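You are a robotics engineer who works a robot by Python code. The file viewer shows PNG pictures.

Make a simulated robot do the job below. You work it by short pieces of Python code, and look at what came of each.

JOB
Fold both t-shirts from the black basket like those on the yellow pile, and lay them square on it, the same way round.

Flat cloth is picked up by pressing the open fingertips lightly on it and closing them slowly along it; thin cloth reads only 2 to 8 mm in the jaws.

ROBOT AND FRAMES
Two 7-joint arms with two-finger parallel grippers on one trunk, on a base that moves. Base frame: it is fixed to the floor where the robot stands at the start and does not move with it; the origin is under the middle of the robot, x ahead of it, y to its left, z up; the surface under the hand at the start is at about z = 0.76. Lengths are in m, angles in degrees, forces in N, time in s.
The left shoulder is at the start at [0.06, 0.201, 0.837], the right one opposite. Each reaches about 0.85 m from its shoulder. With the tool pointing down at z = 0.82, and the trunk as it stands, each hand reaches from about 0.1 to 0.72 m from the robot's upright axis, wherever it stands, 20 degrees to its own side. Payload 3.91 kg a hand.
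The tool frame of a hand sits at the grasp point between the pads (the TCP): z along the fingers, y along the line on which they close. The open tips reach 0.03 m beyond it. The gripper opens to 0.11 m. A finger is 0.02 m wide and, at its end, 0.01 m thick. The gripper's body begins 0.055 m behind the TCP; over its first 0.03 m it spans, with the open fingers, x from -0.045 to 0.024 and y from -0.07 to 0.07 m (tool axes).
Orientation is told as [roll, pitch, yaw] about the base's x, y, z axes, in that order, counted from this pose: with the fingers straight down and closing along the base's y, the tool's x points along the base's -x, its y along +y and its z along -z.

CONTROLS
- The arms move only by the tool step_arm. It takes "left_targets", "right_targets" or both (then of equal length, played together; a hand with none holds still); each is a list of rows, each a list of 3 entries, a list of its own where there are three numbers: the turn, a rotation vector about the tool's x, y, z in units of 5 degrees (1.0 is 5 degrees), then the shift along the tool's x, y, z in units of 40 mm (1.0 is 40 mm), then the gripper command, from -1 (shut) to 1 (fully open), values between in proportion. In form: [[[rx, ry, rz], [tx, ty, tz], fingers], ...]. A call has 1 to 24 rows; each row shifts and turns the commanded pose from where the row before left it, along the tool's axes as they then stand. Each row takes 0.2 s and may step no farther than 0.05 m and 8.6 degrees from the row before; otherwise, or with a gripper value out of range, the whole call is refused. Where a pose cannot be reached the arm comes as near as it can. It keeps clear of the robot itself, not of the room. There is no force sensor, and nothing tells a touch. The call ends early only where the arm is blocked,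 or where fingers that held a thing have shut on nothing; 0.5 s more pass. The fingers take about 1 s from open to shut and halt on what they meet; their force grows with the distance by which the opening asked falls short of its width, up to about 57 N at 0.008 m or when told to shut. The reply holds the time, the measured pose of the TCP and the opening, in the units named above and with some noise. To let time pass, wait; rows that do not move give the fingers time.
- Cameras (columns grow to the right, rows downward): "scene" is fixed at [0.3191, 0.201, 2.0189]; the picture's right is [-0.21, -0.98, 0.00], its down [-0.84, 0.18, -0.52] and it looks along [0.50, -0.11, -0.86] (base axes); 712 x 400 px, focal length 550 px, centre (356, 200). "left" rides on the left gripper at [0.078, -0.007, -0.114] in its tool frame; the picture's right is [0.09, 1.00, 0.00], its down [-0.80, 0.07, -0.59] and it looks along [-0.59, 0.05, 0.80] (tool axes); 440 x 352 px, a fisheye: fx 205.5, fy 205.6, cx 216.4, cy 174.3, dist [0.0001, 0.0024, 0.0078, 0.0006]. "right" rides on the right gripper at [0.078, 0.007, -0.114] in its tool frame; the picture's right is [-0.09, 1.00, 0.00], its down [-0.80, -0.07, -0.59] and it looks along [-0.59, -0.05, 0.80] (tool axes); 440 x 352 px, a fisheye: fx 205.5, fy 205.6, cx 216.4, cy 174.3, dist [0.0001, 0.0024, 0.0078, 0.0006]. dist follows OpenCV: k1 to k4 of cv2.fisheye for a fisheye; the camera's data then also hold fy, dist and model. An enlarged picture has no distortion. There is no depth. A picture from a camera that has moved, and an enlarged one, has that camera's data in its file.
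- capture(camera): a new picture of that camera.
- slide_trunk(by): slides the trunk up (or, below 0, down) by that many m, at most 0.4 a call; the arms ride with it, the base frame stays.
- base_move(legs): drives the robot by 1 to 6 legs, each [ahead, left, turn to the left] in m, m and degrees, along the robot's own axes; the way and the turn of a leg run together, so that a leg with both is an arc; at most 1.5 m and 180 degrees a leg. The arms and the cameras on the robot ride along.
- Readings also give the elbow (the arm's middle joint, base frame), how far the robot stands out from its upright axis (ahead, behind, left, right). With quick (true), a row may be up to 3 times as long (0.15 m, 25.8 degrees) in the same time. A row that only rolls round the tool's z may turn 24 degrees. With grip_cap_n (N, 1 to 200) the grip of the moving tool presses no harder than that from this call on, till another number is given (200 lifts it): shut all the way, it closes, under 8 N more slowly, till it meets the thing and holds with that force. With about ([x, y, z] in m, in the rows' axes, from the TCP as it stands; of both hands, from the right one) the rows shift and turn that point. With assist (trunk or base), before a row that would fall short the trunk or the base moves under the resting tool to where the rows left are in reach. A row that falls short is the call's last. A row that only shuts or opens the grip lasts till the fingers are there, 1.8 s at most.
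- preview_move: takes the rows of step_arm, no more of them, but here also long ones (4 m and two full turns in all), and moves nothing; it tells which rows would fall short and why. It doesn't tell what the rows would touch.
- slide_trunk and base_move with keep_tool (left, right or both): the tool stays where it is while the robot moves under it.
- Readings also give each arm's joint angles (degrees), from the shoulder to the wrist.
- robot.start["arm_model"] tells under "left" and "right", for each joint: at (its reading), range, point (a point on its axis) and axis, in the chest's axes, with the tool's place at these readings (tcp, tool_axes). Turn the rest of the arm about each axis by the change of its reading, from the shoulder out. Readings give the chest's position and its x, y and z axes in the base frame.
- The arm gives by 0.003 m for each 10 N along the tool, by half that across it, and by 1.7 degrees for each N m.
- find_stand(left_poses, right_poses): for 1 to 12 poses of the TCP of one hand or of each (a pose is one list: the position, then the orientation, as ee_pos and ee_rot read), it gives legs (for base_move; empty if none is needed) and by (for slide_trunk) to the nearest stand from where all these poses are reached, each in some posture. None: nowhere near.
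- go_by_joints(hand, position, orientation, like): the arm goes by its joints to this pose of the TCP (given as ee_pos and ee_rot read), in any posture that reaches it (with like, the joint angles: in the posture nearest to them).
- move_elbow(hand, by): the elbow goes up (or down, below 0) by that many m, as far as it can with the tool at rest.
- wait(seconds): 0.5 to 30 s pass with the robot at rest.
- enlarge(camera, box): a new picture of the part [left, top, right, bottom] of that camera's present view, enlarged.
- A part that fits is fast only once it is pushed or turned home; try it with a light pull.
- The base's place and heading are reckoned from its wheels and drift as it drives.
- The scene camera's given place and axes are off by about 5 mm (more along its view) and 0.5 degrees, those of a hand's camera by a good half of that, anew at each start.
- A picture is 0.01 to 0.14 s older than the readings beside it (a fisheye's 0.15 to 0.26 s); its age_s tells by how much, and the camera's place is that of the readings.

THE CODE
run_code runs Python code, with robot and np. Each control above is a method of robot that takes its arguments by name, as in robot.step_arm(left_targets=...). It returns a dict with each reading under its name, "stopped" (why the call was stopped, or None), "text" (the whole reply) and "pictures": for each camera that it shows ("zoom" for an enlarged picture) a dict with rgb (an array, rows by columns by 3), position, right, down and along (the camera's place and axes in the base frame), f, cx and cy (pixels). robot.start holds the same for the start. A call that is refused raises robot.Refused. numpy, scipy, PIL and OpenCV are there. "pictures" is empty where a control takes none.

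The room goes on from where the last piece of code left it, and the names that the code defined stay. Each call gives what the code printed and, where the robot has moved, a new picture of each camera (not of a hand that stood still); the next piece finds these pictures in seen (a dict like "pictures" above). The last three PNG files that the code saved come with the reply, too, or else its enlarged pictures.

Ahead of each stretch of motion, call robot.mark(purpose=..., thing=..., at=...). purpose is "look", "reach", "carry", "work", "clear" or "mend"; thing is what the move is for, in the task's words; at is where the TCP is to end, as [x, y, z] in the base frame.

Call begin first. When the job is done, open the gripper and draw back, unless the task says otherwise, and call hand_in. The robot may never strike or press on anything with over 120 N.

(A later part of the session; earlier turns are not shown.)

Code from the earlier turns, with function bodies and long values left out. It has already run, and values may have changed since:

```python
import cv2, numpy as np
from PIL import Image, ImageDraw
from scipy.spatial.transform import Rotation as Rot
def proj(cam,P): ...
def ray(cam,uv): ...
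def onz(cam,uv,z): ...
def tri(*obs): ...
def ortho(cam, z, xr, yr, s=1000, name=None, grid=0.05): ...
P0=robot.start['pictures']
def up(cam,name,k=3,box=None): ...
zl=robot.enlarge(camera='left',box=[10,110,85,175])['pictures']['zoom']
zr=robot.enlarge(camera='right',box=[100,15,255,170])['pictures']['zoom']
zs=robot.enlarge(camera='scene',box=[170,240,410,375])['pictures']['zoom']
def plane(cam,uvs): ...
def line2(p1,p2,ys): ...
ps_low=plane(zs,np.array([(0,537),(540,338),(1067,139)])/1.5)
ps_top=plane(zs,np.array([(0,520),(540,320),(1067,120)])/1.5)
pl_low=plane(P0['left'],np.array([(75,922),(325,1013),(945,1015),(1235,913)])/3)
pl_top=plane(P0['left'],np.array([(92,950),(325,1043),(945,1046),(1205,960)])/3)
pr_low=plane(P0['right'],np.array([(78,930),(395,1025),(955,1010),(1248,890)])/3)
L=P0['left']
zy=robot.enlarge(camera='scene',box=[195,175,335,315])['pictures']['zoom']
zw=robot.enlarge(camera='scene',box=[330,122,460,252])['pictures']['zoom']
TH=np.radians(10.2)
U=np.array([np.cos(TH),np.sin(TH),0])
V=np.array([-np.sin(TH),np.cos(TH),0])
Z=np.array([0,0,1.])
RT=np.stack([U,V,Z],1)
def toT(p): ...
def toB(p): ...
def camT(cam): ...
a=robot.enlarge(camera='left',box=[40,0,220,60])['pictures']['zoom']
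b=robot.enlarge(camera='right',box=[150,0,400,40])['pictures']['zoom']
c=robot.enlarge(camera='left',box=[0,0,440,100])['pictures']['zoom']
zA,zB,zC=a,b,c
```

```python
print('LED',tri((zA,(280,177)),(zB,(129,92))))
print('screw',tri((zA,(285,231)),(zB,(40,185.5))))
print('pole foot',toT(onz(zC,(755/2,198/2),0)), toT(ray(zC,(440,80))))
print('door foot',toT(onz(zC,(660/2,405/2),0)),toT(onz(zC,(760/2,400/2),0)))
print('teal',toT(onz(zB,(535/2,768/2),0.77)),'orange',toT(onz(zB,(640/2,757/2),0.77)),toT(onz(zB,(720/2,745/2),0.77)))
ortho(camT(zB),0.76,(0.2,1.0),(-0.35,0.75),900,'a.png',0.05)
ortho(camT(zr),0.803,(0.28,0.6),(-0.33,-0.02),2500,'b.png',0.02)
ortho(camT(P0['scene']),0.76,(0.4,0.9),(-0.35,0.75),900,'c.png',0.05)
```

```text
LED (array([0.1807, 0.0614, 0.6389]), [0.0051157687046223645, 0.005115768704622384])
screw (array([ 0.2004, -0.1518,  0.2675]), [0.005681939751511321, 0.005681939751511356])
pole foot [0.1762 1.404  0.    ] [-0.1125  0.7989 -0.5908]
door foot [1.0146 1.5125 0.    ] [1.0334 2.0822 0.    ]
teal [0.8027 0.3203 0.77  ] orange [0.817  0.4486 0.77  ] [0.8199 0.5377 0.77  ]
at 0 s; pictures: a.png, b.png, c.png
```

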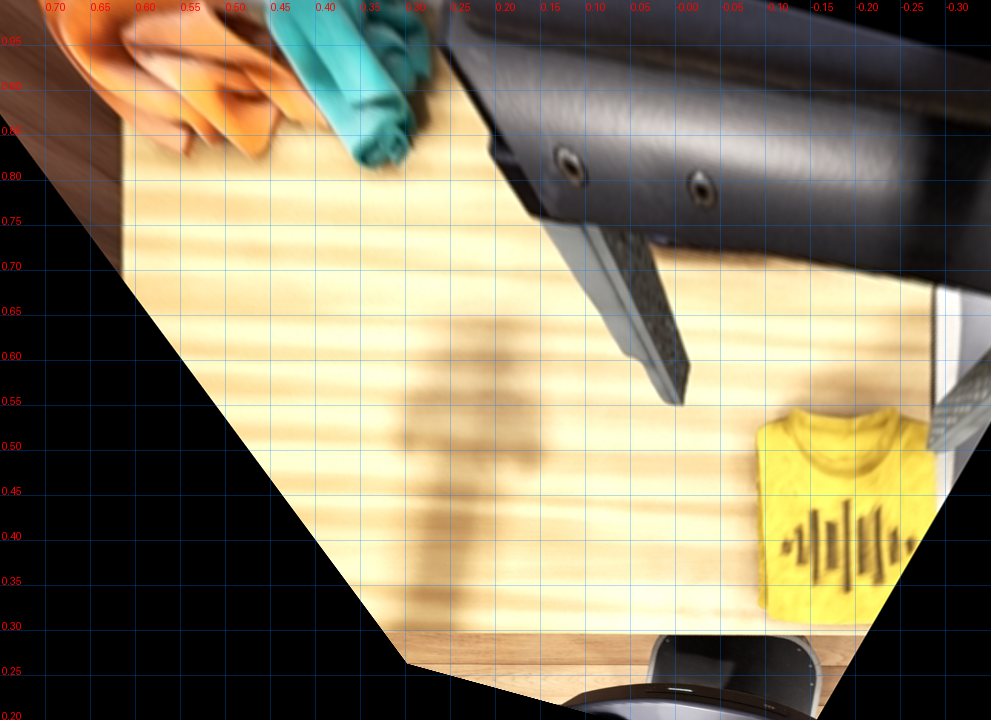

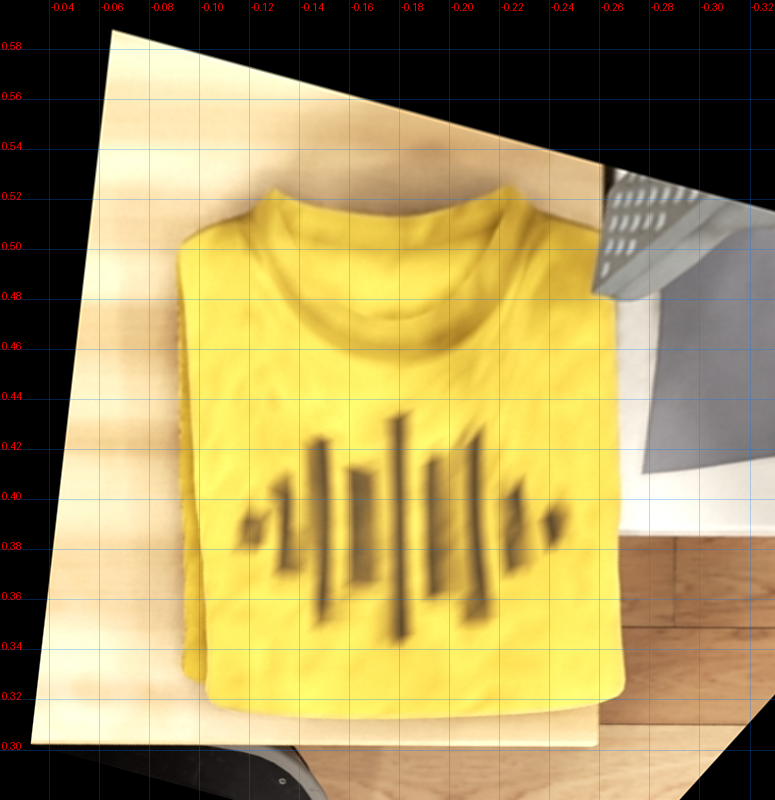

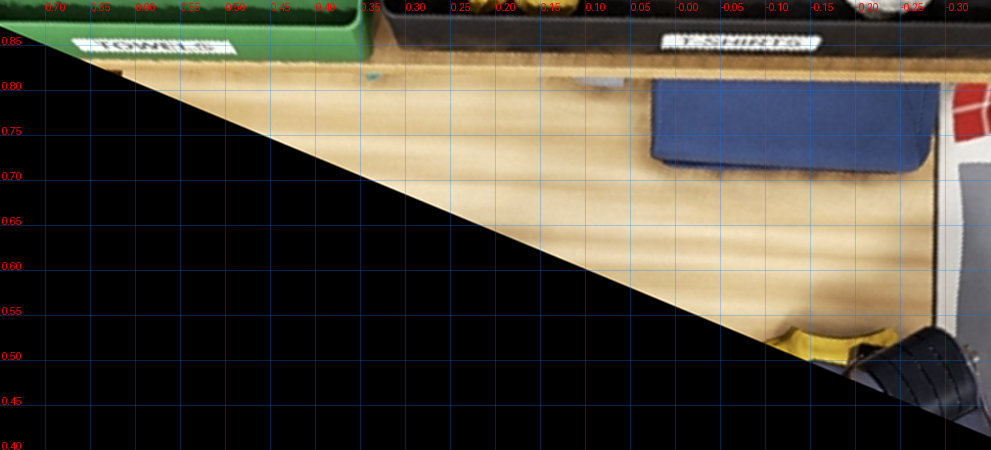

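```python
def zoom(camera,box,name=None,k=2,gamma=None):
    z=robot.enlarge(camera=camera,box=[int(round(b)) for b in box])['pictures']['zoom']
    if name:
        im=z['rgb']
        if gamma: im=(255*(im/255.)**gamma).astype(np.uint8)
        Image.fromarray(im).resize((int(im.shape[1]*k),int(im.shape[0]*k)),Image.BICUBIC).save(name)
    return z
z1=zoom('scene',[190,243,300,309],'a.png',2,1.6)
z2=zoom('scene',[225,180,335,246],'b.png',2,1.6)
z3=zoom('scene',[335,170,445,246],'c.png',2,2.5)
```

```text
at 0 s; pictures: a.png, b.png, c.png
```

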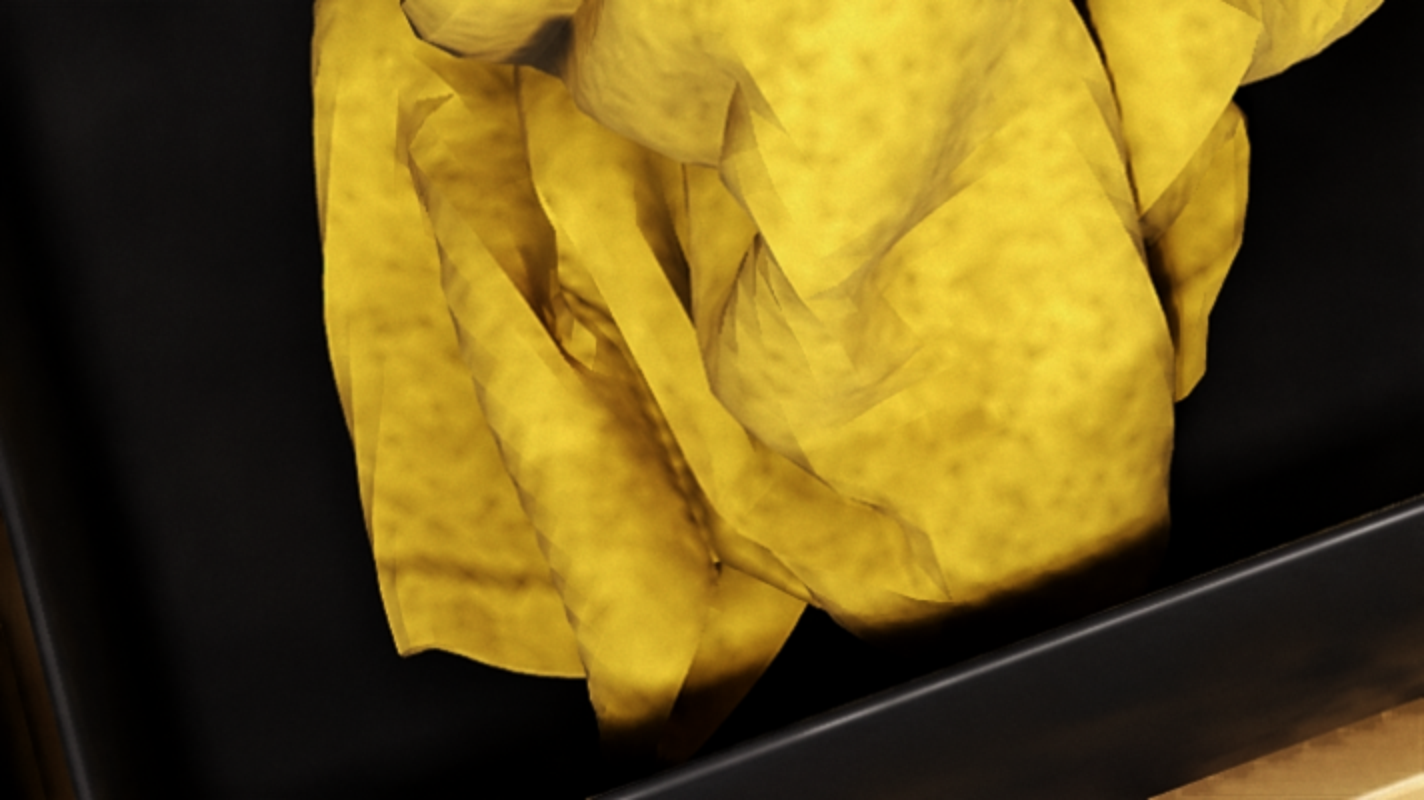

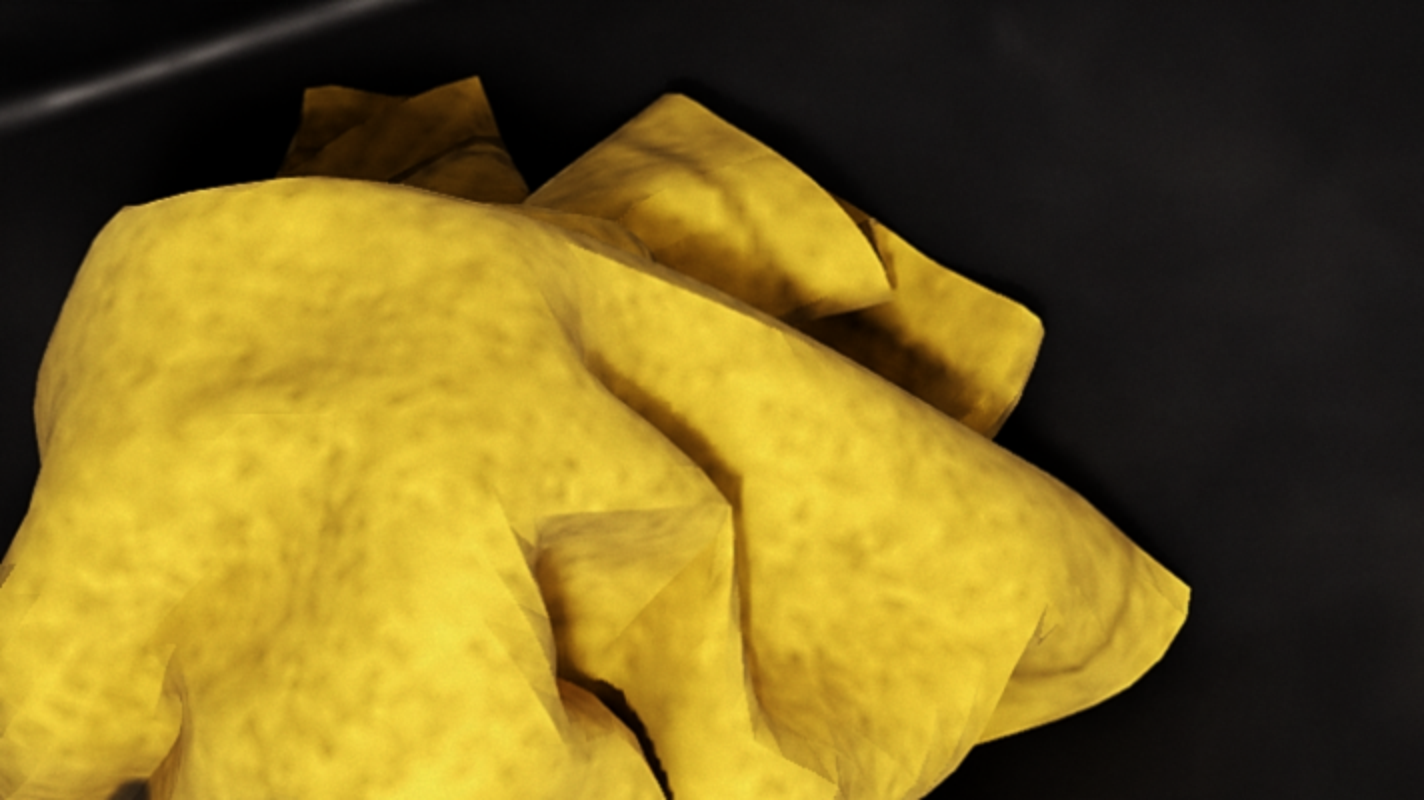

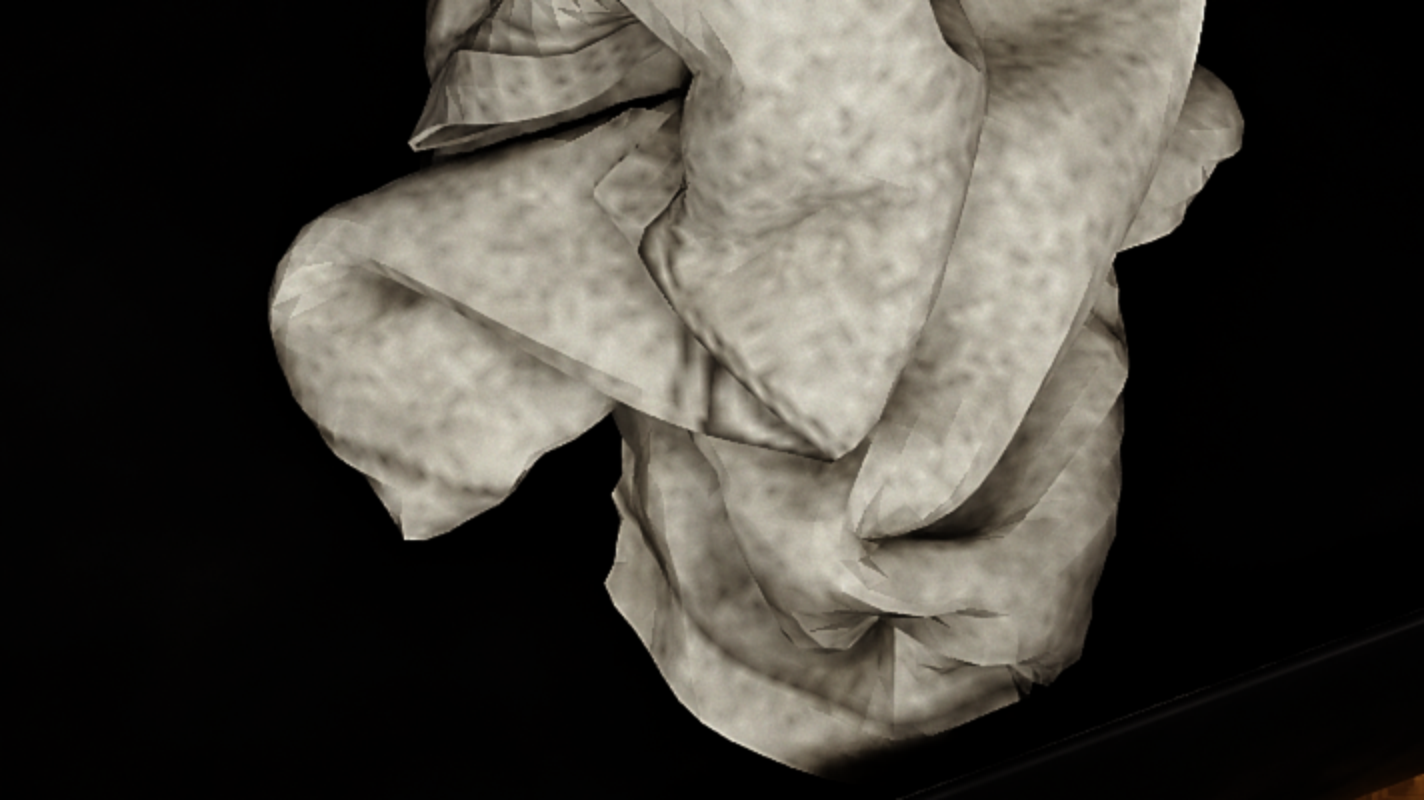

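```python
from scipy.spatial.transform import Slerp
from scipy.interpolate import PchipInterpolator
D0=np.diag([-1.,1,-1])
OFF=np.zeros(3)   # table frame = toT(base)+OFF (drift correction)
def rotT(yaw=0,pitch=0,roll=0,spin=0):
    """tool in table frame: spin about vertical first, then roll (about u; + tips to +v), pitch (+ tips forward), yaw"""
    return (Rot.from_euler('z',yaw,degrees=True)*Rot.from_euler('y',-pitch,degrees=True)*Rot.from_euler('x',roll,degrees=True)*Rot.from_euler('z',spin,degrees=True)).as_matrix()@D0
def axesR(z,y):
    z=np.array(z,float);z/=np.linalg.norm(z);y=np.array(y,float);y-=z*(y@z);y/=np.linalg.norm(y)
    return np.stack([np.cross(y,z),y,z],1)
def eul2R(e): return Rot.from_euler('xyz',e,degrees=True).as_matrix()@D0
def R2eul(R): return Rot.from_matrix(R@D0.T).as_euler('xyz',degrees=True)
def poseB(p,R): return list(map(float,toB(np.array(p)-OFF)))+list(map(float,R2eul(RT@R)))
def camT(cam):
    c=dict(cam)
    for k in('position','right','down','along'): c[k]=toT(cam[k])
    c['position']=c['position']+OFF
    return c
S={'r':robot.start}
CMD={}
def meas(h):
    r=S['r']; return toT(r[h+'_ee_pos'])+OFF, RT.T@eul2R(r[h+'_ee_rot'])
GR={'left':1.0,'right':1.0}
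def sync(hs=('left','right')):
    for h in hs: CMD[h]=meas(h)
sync()
def gw(w): return float(np.clip(w/0.055-1,-1,1))
def show(r=None):
    r=r or S['r']
    print('t',r['t'],'stopped',r['stopped'],'base',toT(list(r['robot x, y, heading'][:2])+[0])[:2]+OFF[:2],r['robot x, y, heading'][2],'chest z',r['chest position'][2])
    for h in('left','right'):
        p,R=meas(h)
        print(' ',h,p,'z',np.round(R[:,2],2),'y',np.round(R[:,1],2),'w',r[h+'_width'],'err',np.round(p-CMD[h][0],4),round(np.degrees(Rot.from_matrix(R.T@CMD[h][1]).magnitude()),1),'elb',np.round(toT(r[h+'_elbow']),2),'q',r[h+'_joint angles'])
def plan(keys,v=0.045,a=8.0,smooth=True):
    """keys: list of dicts: left/right=(p,R,g) (None keeps), optional n, v. returns samples per hand"""
    hs=[h for h in('left','right') if any(h in k for k in keys)]
    K={h:[(CMD[h][0],CMD[h][1],GR[h])] for h in hs}; T=[0]
    for k in keys:
        n=1
        for h in hs:
            p0,R0,g0=K[h][-1]; e=list(k.get(h,(None,None,None)))+[None]*3
            p=p0 if e[0] is None else np.array(e[0],float); R=R0 if e[1] is None else e[1]; g=g0 if e[2] is None else e[2]
            K[h].append((p,R,g))
            n=max(n,np.linalg.norm(p-p0)/k.get('v',v),np.degrees(Rot.from_matrix(R0.T@R).magnitude())/k.get('a',a))
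        T.append(T[-1]+max(int(np.ceil(n-1e-6)),k.get('n',1)))
    ts=np.arange(T[-1]+1); out={}
    for h in hs:
        P=np.array([k[0] for k in K[h]])
        ps=np.stack([np.interp(ts,T,P[:,i]) for i in range(3)],1)
        if smooth and len(ps)>2:
            q=ps.copy(); q[1:-1]=0.2*ps[:-2]+0.6*ps[1:-1]+0.2*ps[2:]
            for k,t in zip(keys,T[1:]):
                if k.get('sharp'): q[t]=ps[t]
            ps=q
        Rs=Slerp(T,Rot.from_matrix([k[1] for k in K[h]]))(ts).as_matrix()
        gs=np.interp(ts,T,[k[2] for k in K[h]])
        out[h]=(ps,Rs,gs)
    return out
def rows_of(s,i0,i1):
    ps,Rs,gs=s; rows=[]
    for i in range(i0,i1):
        rv=np.degrees(Rot.from_matrix(Rs[i].T@Rs[i+1]).as_rotvec())/5
        t=Rs[i].T@(ps[i+1]-ps[i])/0.04
        rows.append([[float(x) for x in rv],[float(x) for x in t],float(np.clip(gs[i+1],-1,1))])
    return rows
def prev(keys,**kw):
    o=plan(keys,**kw); n=len(next(iter(o.values()))[0])-1
    st=int(np.ceil(n/24)); idx=list(range(0,n,st))+[n]
    r=robot.preview_move(**{h+'_targets':rows_of(tuple(x[idx] for x in s),0,len(idx)-1) for h,s in o.items()})
    print(n,'rows:',r['text']); return r
def go(keys,v=0.045,a=8.0,smooth=True,quiet=False,**kw):
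    o=plan(keys,v,a,smooth); n=len(next(iter(o.values()))[0])-1
    m=int(np.ceil(n/24)); cuts=[int(round(n*i/m)) for i in range(m+1)]
    for i0,i1 in zip(cuts[:-1],cuts[1:]):
        r=robot.step_arm(**{h+'_targets':rows_of(s,i0,i1) for h,s in o.items()},**kw); S['r']=r
        for h,s in o.items(): CMD[h]=(s[0][i1],s[1][i1]); GR[h]=float(s[2][i1])
        bad=any(np.linalg.norm(meas(h)[0]-CMD[h][0])>0.015 for h in o)
        if r['stopped'] or bad:
            print('STOP',r['text']); show(); sync(list(o)); return False
    if not quiet: show()
    return True
def mark(purpose,thing,at): robot.mark(purpose=purpose,thing=thing,at=[float(x) for x in toB(np.array(at)-OFF)])
def base_to(u,v,hd=0,**kw):
    x,y,h=S['r']['robot x, y, heading']; t=toB(np.array([u,v,0])-OFF)[:2]-[x,y]; hr=np.radians(h); dh=np.degrees(TH)+hd-h
    c,s=np.cos(hr+np.radians(dh)/2),np.sin(hr+np.radians(dh)/2)
    S['r']=robot.base_move(legs=[[float(c*t[0]+s*t[1]),float(-s*t[0]+c*t[1]),float(dh)]],**kw); sync(); print(S['r']['stopped']); 
def trunk(by,**kw):
    S['r']=robot.slide_trunk(by=float(by),**kw); sync()
print(toT(onz(z2,(1190/2,595/2),1.115)),toT(onz(z2,(1190/2,595/2),1.14)))
print(robot.find_stand(right_poses=[poseB([0.82,0.03,1.135],rotT(pitch=20))])['text'])
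prev([dict(right=([0.45,-0.1,1.05],rotT(pitch=30),1))])
```

```text
[0.8212 0.0193 1.115 ] [0.8082 0.0227 1.14  ]
legs: [[0.225, 0.225, 0.0]]
by: 0.3
4 rows: every row is in reach
at 0 s; pictures: scene
```

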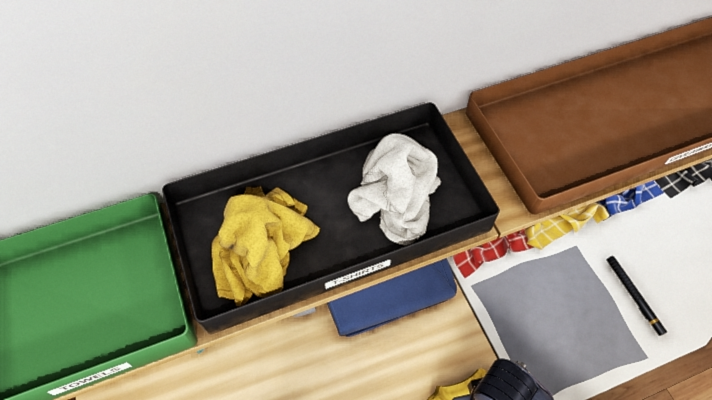

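```python
AM=robot.start['arm_model']
def fk(h,q):
    m=AM[h]; R=np.eye(3); t=np.zeros(3); pts=[]
    for i in range(7):
        pt=np.array(m['point'][i]); ax=np.array(m['axis'][i]); ax=ax/np.linalg.norm(ax)
        pts.append(R@pt+t)
        Ri=Rot.from_rotvec(ax*np.radians(q[i]-m['at'][i])).as_matrix()
        t=R@(pt-Ri@pt)+t; R=R@Ri
    return R@np.array(m['tcp'])+t, R@np.array(m['tool_axes']).T, np.array(pts)
from scipy.optimize import least_squares
def ik(h,p,R,chest,q0=None,hd=0):
    # p,R in table frame; chest=(u,v,z)
    Rc=Rot.from_euler('z',hd,degrees=True).as_matrix()
    p=Rc.T@(np.array(p)-chest); R=Rc.T@R
    rg=np.array(AM[h]['range']); q0=np.array(S['r'][h+'_joint angles'] if q0 is None else q0)
    def f(q):
        pp,RR,_=fk(h,q); return np.r_[(pp-p)*1000,np.degrees(Rot.from_matrix(RR.T@R).as_rotvec())*3,(q-q0)*0.01]
    s=least_squares(f,np.clip(q0,rg[:,0]+3,rg[:,1]-3),bounds=(rg[:,0]+2,rg[:,1]-2))
    return np.round(s.x,0),round(float(np.linalg.norm(s.fun[:3])),1),round(float(np.linalg.norm(s.fun[3:6])/3),1),np.round(fk(h,s.x)[2][[3,5]]@Rc.T+chest,2)
for ub in(0.06,0.09,0.12,0.15):
  for pt in(10,20,30):
    print(ub,pt,ik('right',[0.81,0.03,1.135],rotT(pitch=pt),np.array([ub,0.22,1.14])))
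mark('reach','yellow t-shirt in the black basket',[0.81,0.03,1.135])
trunk(0.3); show()
c=zoom('left',[0,0,440,100],'a.png',2); b=zoom('right',[150,0,400,40],'b.png',2)
```

```text
0.06 10 (array([ -6.,  73.,  12.,   4., -33.,  89.,   2.]), 14.5, 5.8, array([[0.44, 0.02, 1.25],
       [0.74, 0.03, 1.33]]))
0.06 20 (array([ -6.,  71.,  11.,   7., -32.,  84.,   3.]), 0.0, 0.0, array([[0.44, 0.01, 1.25],
       [0.74, 0.03, 1.33]]))
0.06 30 (array([ -3.,  57.,  12.,  39., -36.,  60.,  13.]), 0.0, 0.0, array([[ 0.4 , -0.03,  1.32],
       [ 0.71,  0.03,  1.31]]))
0.09 10 (array([ -7.,  72.,  11.,   4., -32.,  95.,   2.]), 2.6, 1.0, array([[0.47, 0.02, 1.25],
       [0.77, 0.03, 1.34]]))
0.09 20 (array([ -4.,  58.,  12.,  35., -34.,  72.,  11.]), 0.0, 0.0, array([[ 0.43, -0.03,  1.32],
       [ 0.74,  0.03,  1.33]]))
0.09 30 (array([ -2.,  50.,  12.,  52., -38.,  55.,  18.]), 0.0, 0.0, array([[ 0.41, -0.05,  1.35],
       [ 0.71,  0.03,  1.31]]))
0.12 10 (array([ -4.,  59.,  12.,  30., -32.,  85.,   9.]), 0.0, 0.0, array([[ 0.47, -0.02,  1.31],
       [ 0.77,  0.03,  1.34]]))
0.12 20 (array([ -2.,  50.,  13.,  49., -35.,  67.,  15.]), 0.0, 0.0, array([[ 0.44, -0.05,  1.35],
       [ 0.74,  0.03,  1.33]]))
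0.12 30 (array([ -2.,  44.,  11.,  62., -39.,  51.,  22.]), 0.0, 0.0, array([[ 0.41, -0.06,  1.37],
       [ 0.71,  0.03,  1.31]]))
0.15 10 (array([ -3.,  51.,  13.,  46., -32.,  79.,  14.]), 0.0, 0.0, array([[ 0.47, -0.04,  1.34],
       [ 0.77,  0.03,  1.34]]))
0.15 20 (array([ -2.,  44.,  12.,  60., -35.,  63.,  18.]), 0.0, 0.0, array([[ 0.44, -0.06,  1.37],
       [ 0.74,  0.03,  1.33]]))
0.15 30 (array([ -2.,  39.,  11.,  71., -40.,  48.,  25.]), 0.0, 0.0, array([[ 0.42, -0.07,  1.39],
       [ 0.71,  0.03,  1.31]]))
t 4.3 stopped None base [ 0.0015 -0.0023] 0.0 chest z 1.1366
  left [0.4133 0.2413 1.2992] z [-0. -0. -1.] y [ 0.18  0.98 -0.  ] w 0.11 err [0. 0. 0.] 0.0 elb [0.11 0.3  1.45] q [0.7, -0.9, 5.2, 82.6, -20.1, 99.4, 1.3]
  right [ 0.4288 -0.1235  1.299 ] z [-0.  0. -1.] y [0.18 0.98 0.  ] w 0.11 err [0. 0. 0.] 0.0 elb [ 0.16 -0.27  1.44] q [-25.0, 28.4, 17.7, 63.6, -23.7, 102.1, 39.3]
at 4 s; pictures: scene, right, left, a.png, b.png
```

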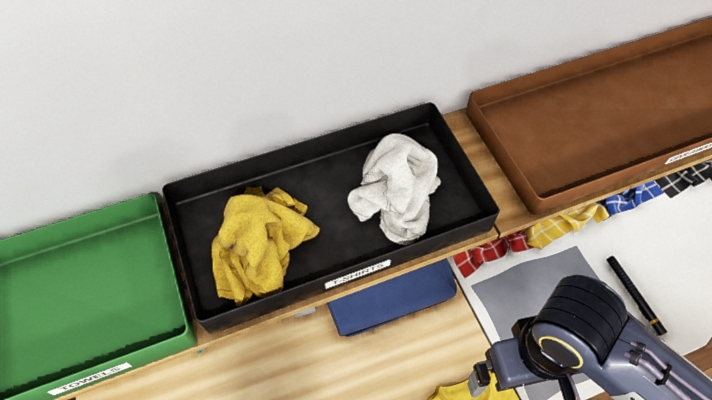

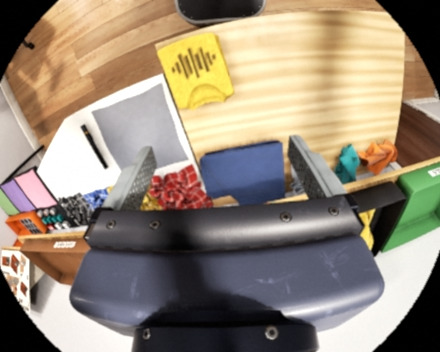

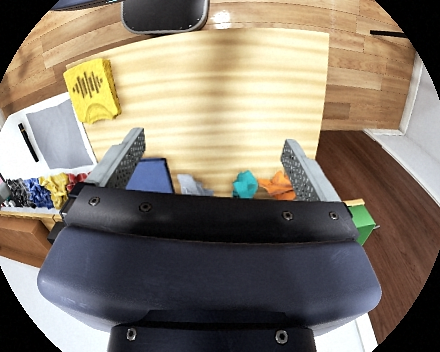

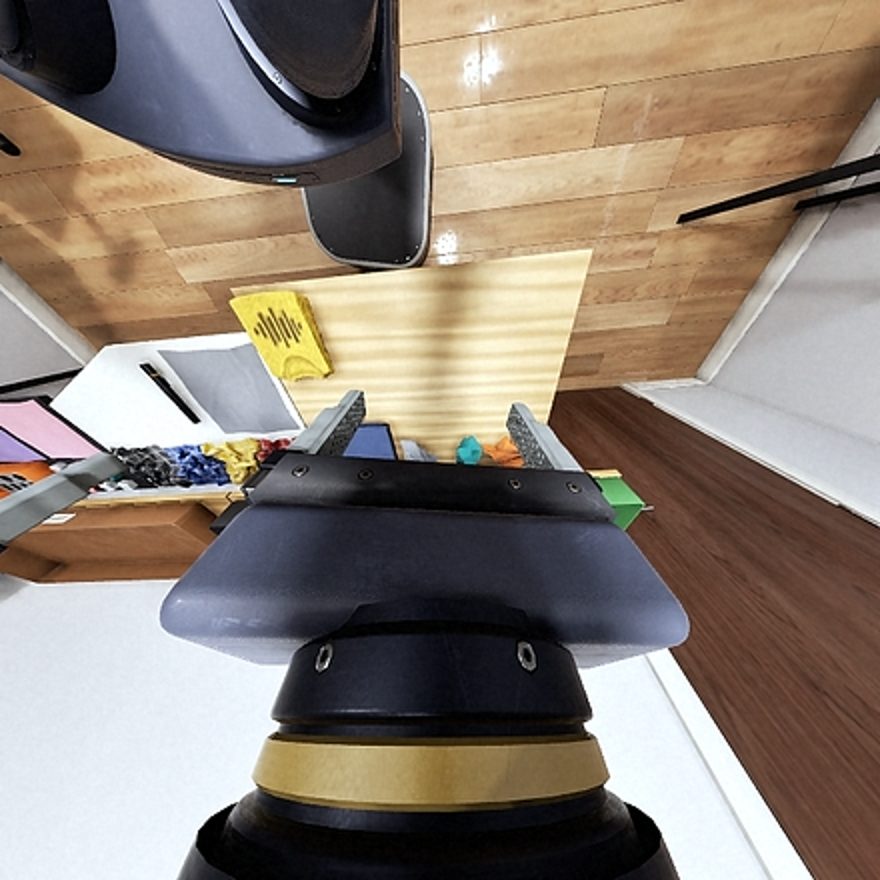

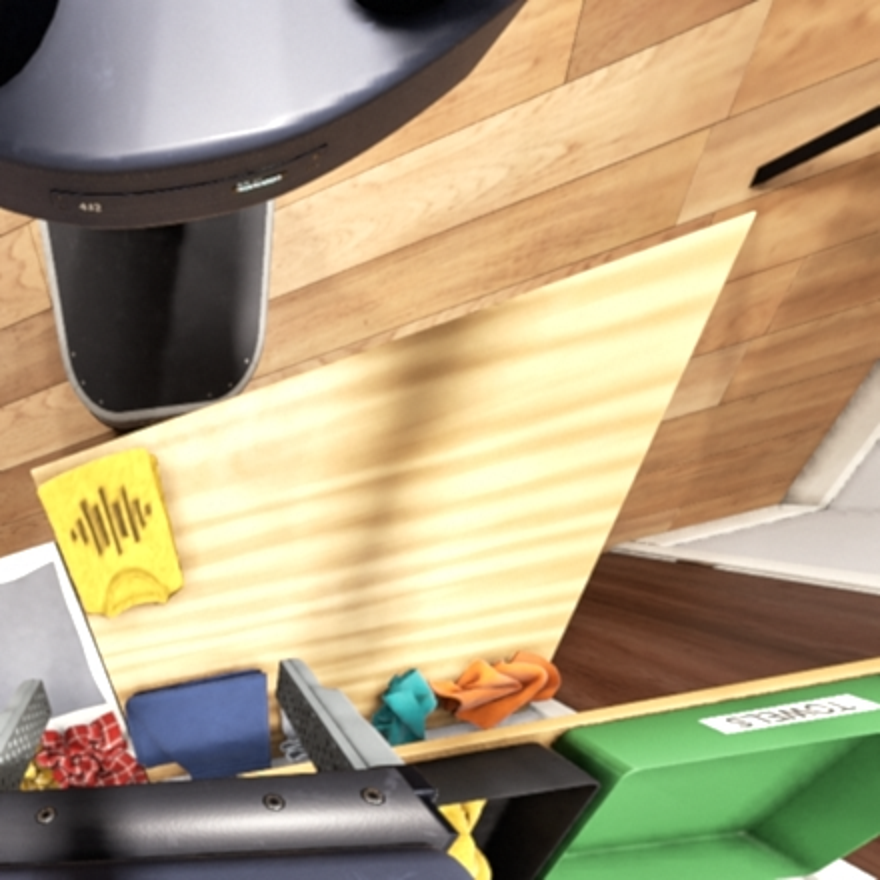

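```python
P1={k:camT(v) for k,v in seen.items()}
mark('reach','yellow t-shirt in the black basket',[0.76,0.04,1.25])
base_to(0.10,0.22); show()
go([dict(right=([0.76,0.03,1.26],rotT(pitch=22),gw(0.07)))])
zr1=camT(zoom('right',[120,40,330,250],'a.png',2))
```

```text
None
t 6.5 stopped None base [0.0968 0.2237] 10.3 chest z 1.1366
  left [0.4629 0.5364 1.299 ] z [-0. -0. -1.] y [-0.  1. -0.] w 0.11 err [0. 0. 0.] 0.0 elb [0.15 0.54 1.45] q [0.8, -0.9, 5.2, 82.6, -20.1, 99.4, 1.3]
  right [0.5438 0.1804 1.2993] z [-0. -0. -1.] y [-0.  1. -0.] w 0.11 err [0. 0. 0.] 0.0 elb [ 0.31 -0.01  1.44] q [-25.1, 28.5, 17.7, 63.5, -23.7, 102.2, 39.3]
t 8.8 stopped None base [0.0969 0.2236] 10.3 chest z 1.1366
  left [0.4626 0.5354 1.2994] z [-0. -0. -1.] y [-0.  1. -0.] w 0.11 err [-0.0003 -0.001   0.0004] 0.0 elb [0.15 0.54 1.45] q [0.7, -1.0, 5.2, 82.6, -20.1, 99.4, 1.3]
  right [0.7583 0.0291 1.2603] z [ 0.37  0.   -0.93] y [0. 1. 0.] w 0.07 err [-0.0017 -0.0009  0.0003] 0.2 elb [ 0.38 -0.04  1.39] q [-7.6, 41.2, 11.7, 41.9, -32.1, 80.7, 12.2]
at 9 s; pictures: scene, right, left, a.png
```

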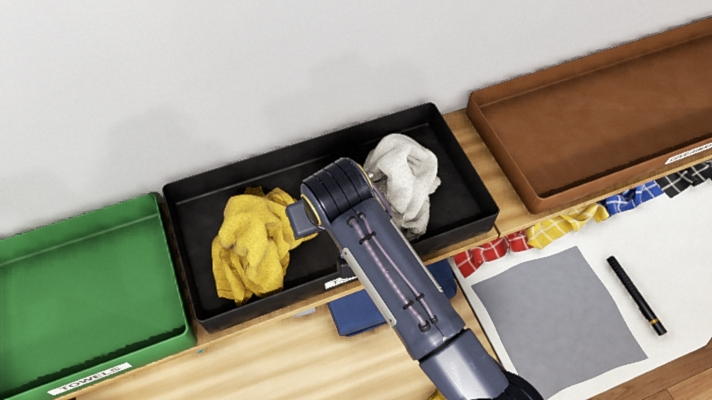

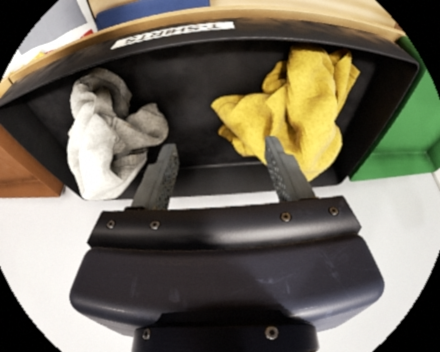

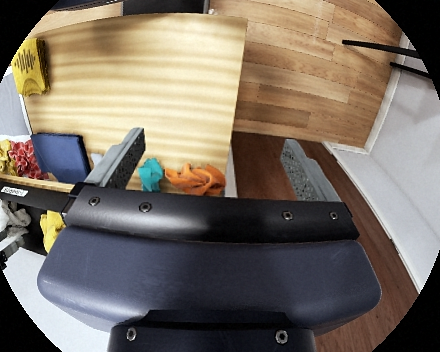

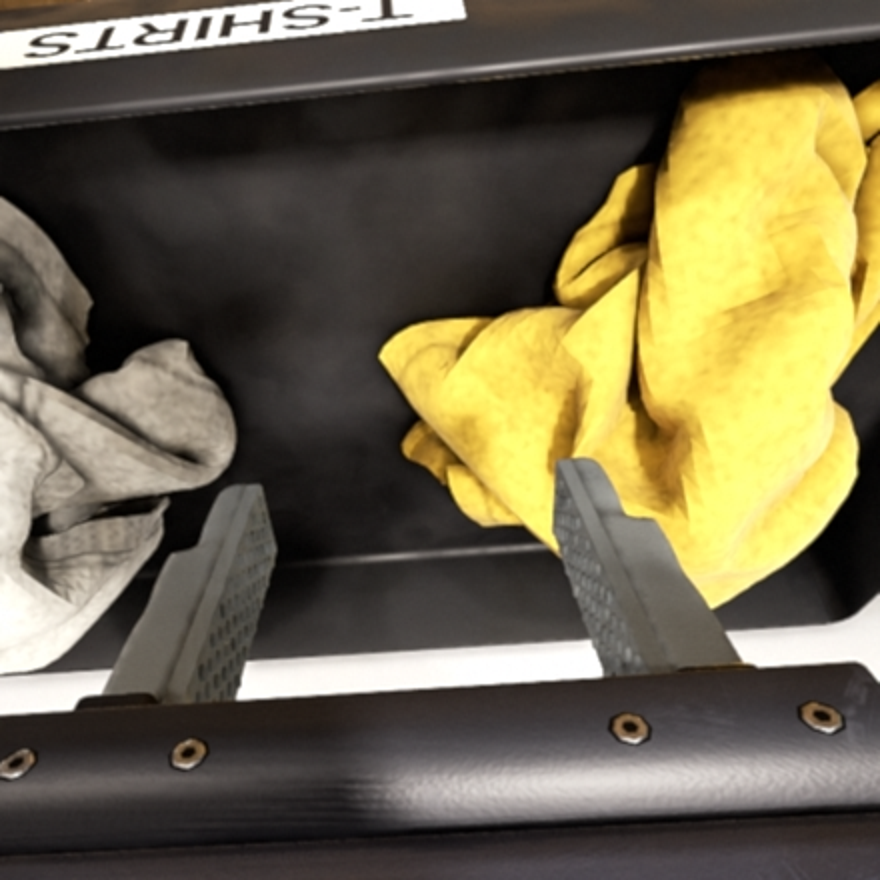

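```python
zr2=camT(zoom('right',[200,70,290,160],'a.png',2,1.5))
z2T=camT(z2); z3T=camT(z3); z1T=camT(z1)
print('tip',tri((zr1,(378/2,355/2)),(z2T,(1190/2,590/2))))
print('white sleeve tip',tri((zr1,(188/2,342/2)),(z3T,(405/2,540/2))))
print('white tip2',tri((zr1,(167/2,498/2)),(z3T,(412/2,150/2))))
zsT=camT(zs)
print('label',tri((zr1,(466/2,19/2)),(zsT,(691/1.5,192/1.5))))
zl1=camT(zoom('left',[0,0,260,200]))
ortho(zl1,0.76,(0.2,1.0),(-0.35,0.75),900,'b.png',0.05)
```

```text
tip (array([0.8201, 0.0209, 1.1176]), [0.00152865044841786, 0.0015286504484179945])
white sleeve tip (array([ 0.8161, -0.0595,  1.1003]), [0.0025576069446073156, 0.002557606944607548])
white tip2 (array([ 0.87  , -0.0835,  1.1387]), [0.0022875713436033983, 0.002287571343603677])
label (array([0.6999, 0.0526, 1.1584]), [0.0012252055433746008, 0.0012252055433744186])
at 9 s; pictures: a.png, b.png
```

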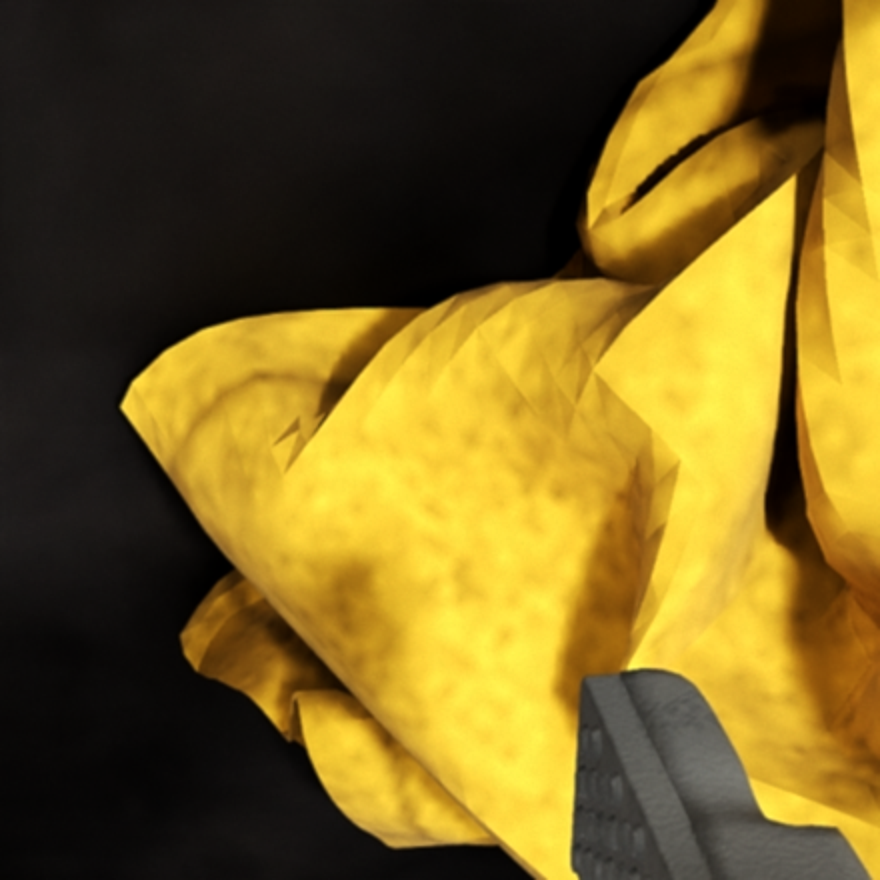

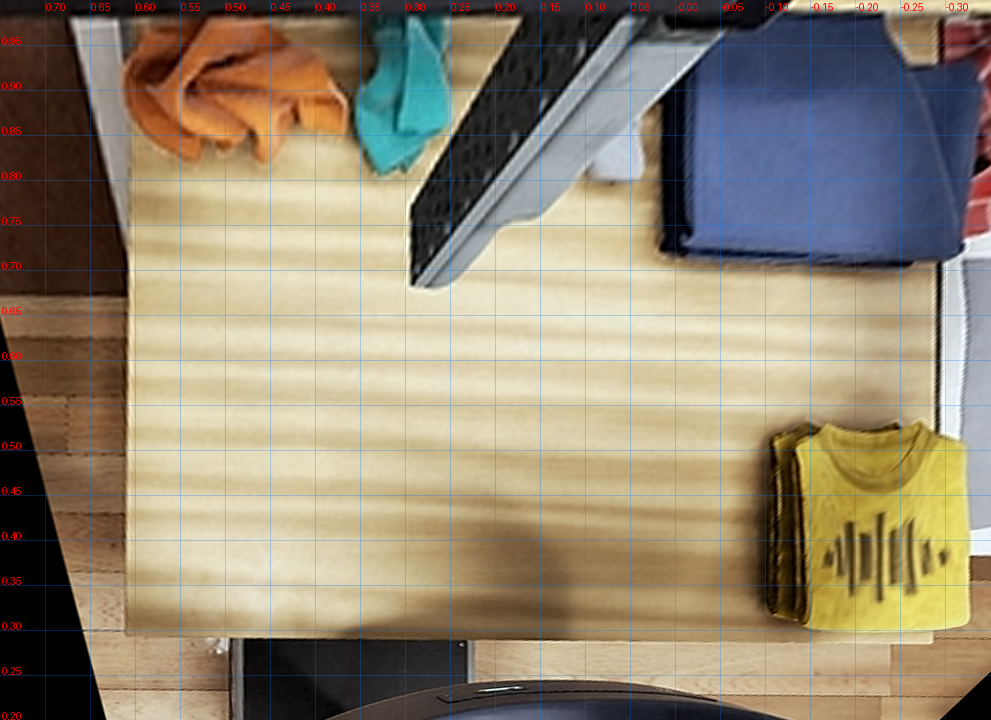

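```python
zz=camT(zoom('left',[0,170,110,300],'a.png',2))
p1=plane(zr1,np.array([(0,127),(440,85),(880,40)])/2); p2=plane(zsT,np.array([(150,360),(600,196),(1060,30)])/1.5)
line2(p1,p2,[0.0,0.1])
for pt in(14,16,18): print(pt,ik('right',[0.818,0.03,1.135],rotT(pitch=pt),np.array([0.097,0.2236,1.1366])))
```

```text
[0.756  0.     1.0456]
[0.7517 0.1    1.0599]
14 (array([ -5.,  66.,  11.,  16., -32.,  87.,   5.]), 0.0, 0.0, array([[0.46, 0.  , 1.28],
       [0.77, 0.03, 1.33]]))
16 (array([ -5.,  63.,  11.,  23., -32.,  81.,   7.]), 0.0, 0.0, array([[ 0.45, -0.01,  1.29],
       [ 0.76,  0.03,  1.33]]))
18 (array([ -4.,  60.,  11.,  29., -32.,  77.,   9.]), 0.0, 0.0, array([[ 0.45, -0.02,  1.3 ],
       [ 0.75,  0.03,  1.33]]))
at 9 s; pictures: a.png
```

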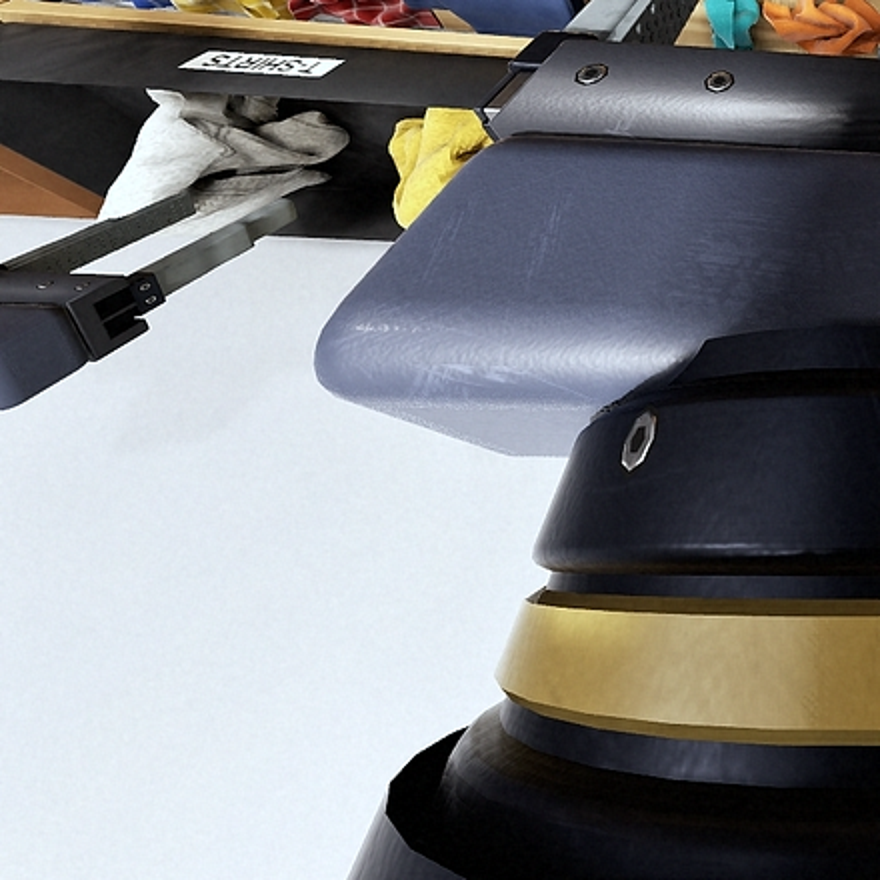

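```python
mark('reach','corner of the yellow t-shirt',[0.819,0.031,1.136])
Rg=rotT(pitch=15)
go([dict(right=([0.812,0.031,1.18],Rg,gw(0.06)),v=0.035),dict(right=([0.819,0.031,1.147],Rg,None),v=0.018),dict(right=([0.819,0.031,1.137],Rg,None),v=0.006)])
zr2=camT(zoom('right',[150,100,290,220],'a.png',1.6))
```

```text
t 10.7 stopped None base [0.0968 0.2236] 10.3 chest z 1.1368
  left [0.4626 0.5357 1.2993] z [-0. -0. -1.] y [-0.  1. -0.] w 0.11 err [-0.0003 -0.0008  0.0003] 0.0 elb [0.15 0.54 1.45] q [0.7, -1.0, 5.2, 82.7, -20.1, 99.4, 1.3]
  right [0.8174 0.0305 1.1413] z [ 0.26  0.   -0.96] y [0.   1.   0.01] w 0.0598 err [-0.0016 -0.0005  0.0043] 0.4 elb [ 0.45 -0.01  1.3 ] q [-4.7, 60.6, 10.4, 25.4, -30.7, 81.9, 7.5]
at 11 s; pictures: scene, right, a.png
```

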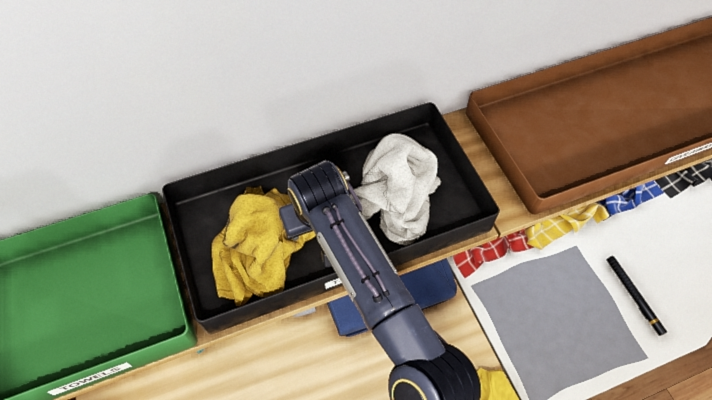

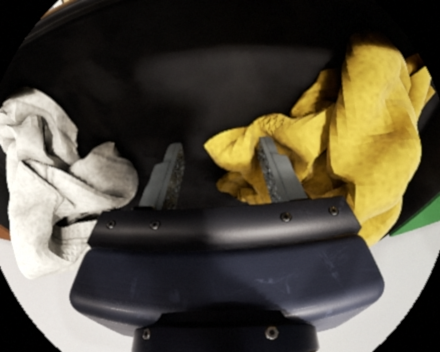

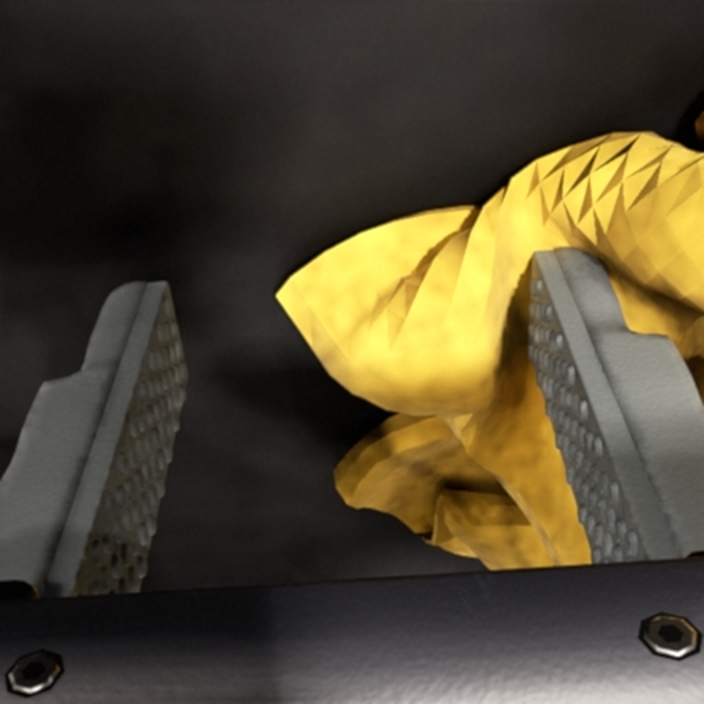

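```python
mark('reach','corner of the yellow t-shirt',[0.819,0.031,1.139])
go([dict(right=([0.819,0.031,1.139],Rg,gw(0.05)),n=1),dict(right=(None,None,-1),n=6),dict(right=(None,None,-1),n=2)],smooth=False)
zr2=camT(zoom('right',[150,100,290,220],'a.png',1.6))
```

```text
t 13.4 stopped None base [0.0969 0.2236] 10.3 chest z 1.1367
  left [0.4627 0.5357 1.2994] z [-0. -0. -1.] y [-0.  1. -0.] w 0.11 err [-0.0002 -0.0007  0.0004] 0.0 elb [0.15 0.54 1.45] q [0.7, -1.0, 5.2, 82.6, -20.1, 99.4, 1.3]
  right [0.8178 0.0309 1.1415] z [ 0.26  0.   -0.96] y [0.01 1.   0.01] w 0.0041 err [-0.0012 -0.0001  0.0025] 0.6 elb [ 0.45 -0.01  1.3 ] q [-4.8, 60.8, 10.3, 25.1, -30.7, 82.1, 7.8]
at 13 s; pictures: scene, right, a.png
```

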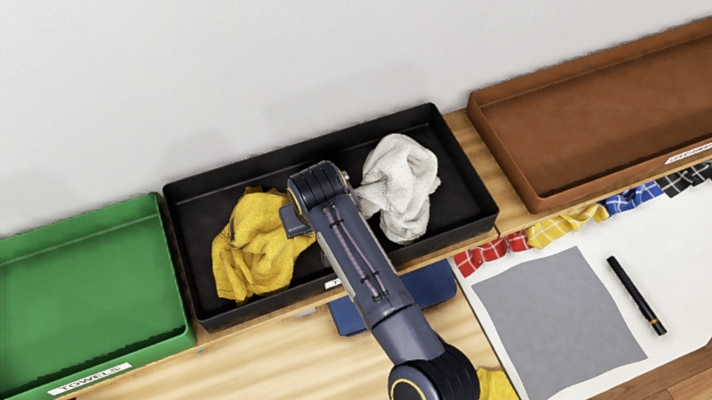

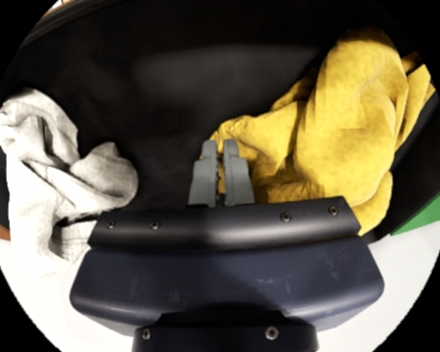

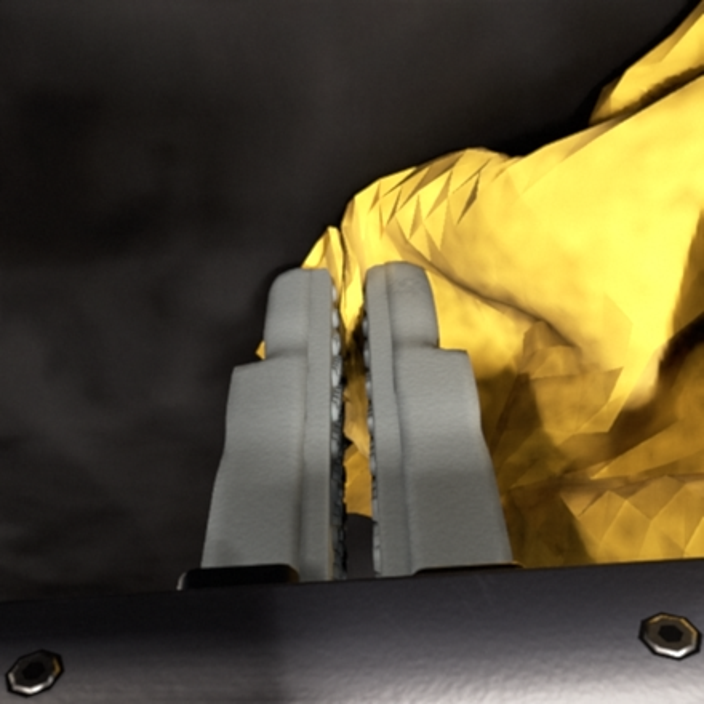

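```python
mark('carry','yellow t-shirt',[0.52,0.12,1.48])
keys=[dict(right=([0.81,0.04,1.20],rotT(pitch=20),None),left=([0.46,0.53,1.29],rotT(pitch=12,yaw=-12),None),v=0.03),
      dict(right=([0.74,0.10,1.50],rotT(pitch=50),None),left=([0.45,0.47,1.25],rotT(pitch=45,yaw=-50),gw(0.08))),
      dict(right=([0.52,0.12,1.50],rotT(pitch=50,yaw=15),None),left=([0.44,0.42,1.24],rotT(pitch=60,yaw=-65),gw(0.07)))]
ch=np.array([0.097,0.2236,1.1366])
for k in keys:
    for h in('left','right'): print(h,ik(h,k[h][0],k[h][1],ch))
r=prev(keys)
if 'every row' in r['text']:
    go(keys)
    zl2=camT(zoom('left',[60,0,380,220],'a.png',2))
```

```text
left (array([  0.,  -8.,   2.,  91., -17.,  85., -12.]), 0.0, 0.0, array([[0.11, 0.54, 1.45],
       [0.42, 0.54, 1.49]]))
right (array([ -8.,  58.,  10.,  22., -32.,  84.,   8.]), 0.0, 0.0, array([[ 0.44, -0.  ,  1.32],
       [ 0.74,  0.04,  1.39]]))
left (array([-19., -20., -25., 112.,  12.,  60., -65.]), 0.0, 0.0, array([[0.05, 0.57, 1.42],
       [0.36, 0.58, 1.4 ]]))
right (array([-29.,  46.,   4.,   4., -39.,  86.,   8.]), 3.7, 1.5, array([[0.37, 0.05, 1.4 ],
       [0.58, 0.1 , 1.63]]))
left (array([-10., -15., -24., 119.,  38.,  65., -97.]), 0.0, 0.0, array([[0.07, 0.55, 1.44],
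       [0.37, 0.58, 1.34]]))
right (array([-22.,   3.,  26.,  67., -37.,  78.,  21.]), 0.0, 0.0, array([[ 0.17, -0.09,  1.46],
       [ 0.37,  0.08,  1.63]]))
15 rows: every row is in reach
t 18.1 stopped None base [0.0969 0.2236] 10.3 chest z 1.1367
  left [0.4385 0.4186 1.2402] z [ 0.36 -0.78 -0.5 ] y [0.91 0.42 0.  ] w 0.069 err [-0.0015 -0.0014  0.0002] 0.3 elb [0.06 0.57 1.43] q [-21.9, -17.8, -31.9, 119.4, 33.3, 62.4, -92.4]
  right [0.518  0.1196 1.5004] z [ 0.74  0.2  -0.64] y [-0.26  0.97  0.  ] w 0.004 err [-0.002  -0.0004  0.0004] 0.1 elb [ 0.17 -0.09  1.46] q [-34.3, 1.6, 13.5, 68.0, -36.1, 77.9, 21.1]
at 18 s; pictures: scene, right, left, a.png
```

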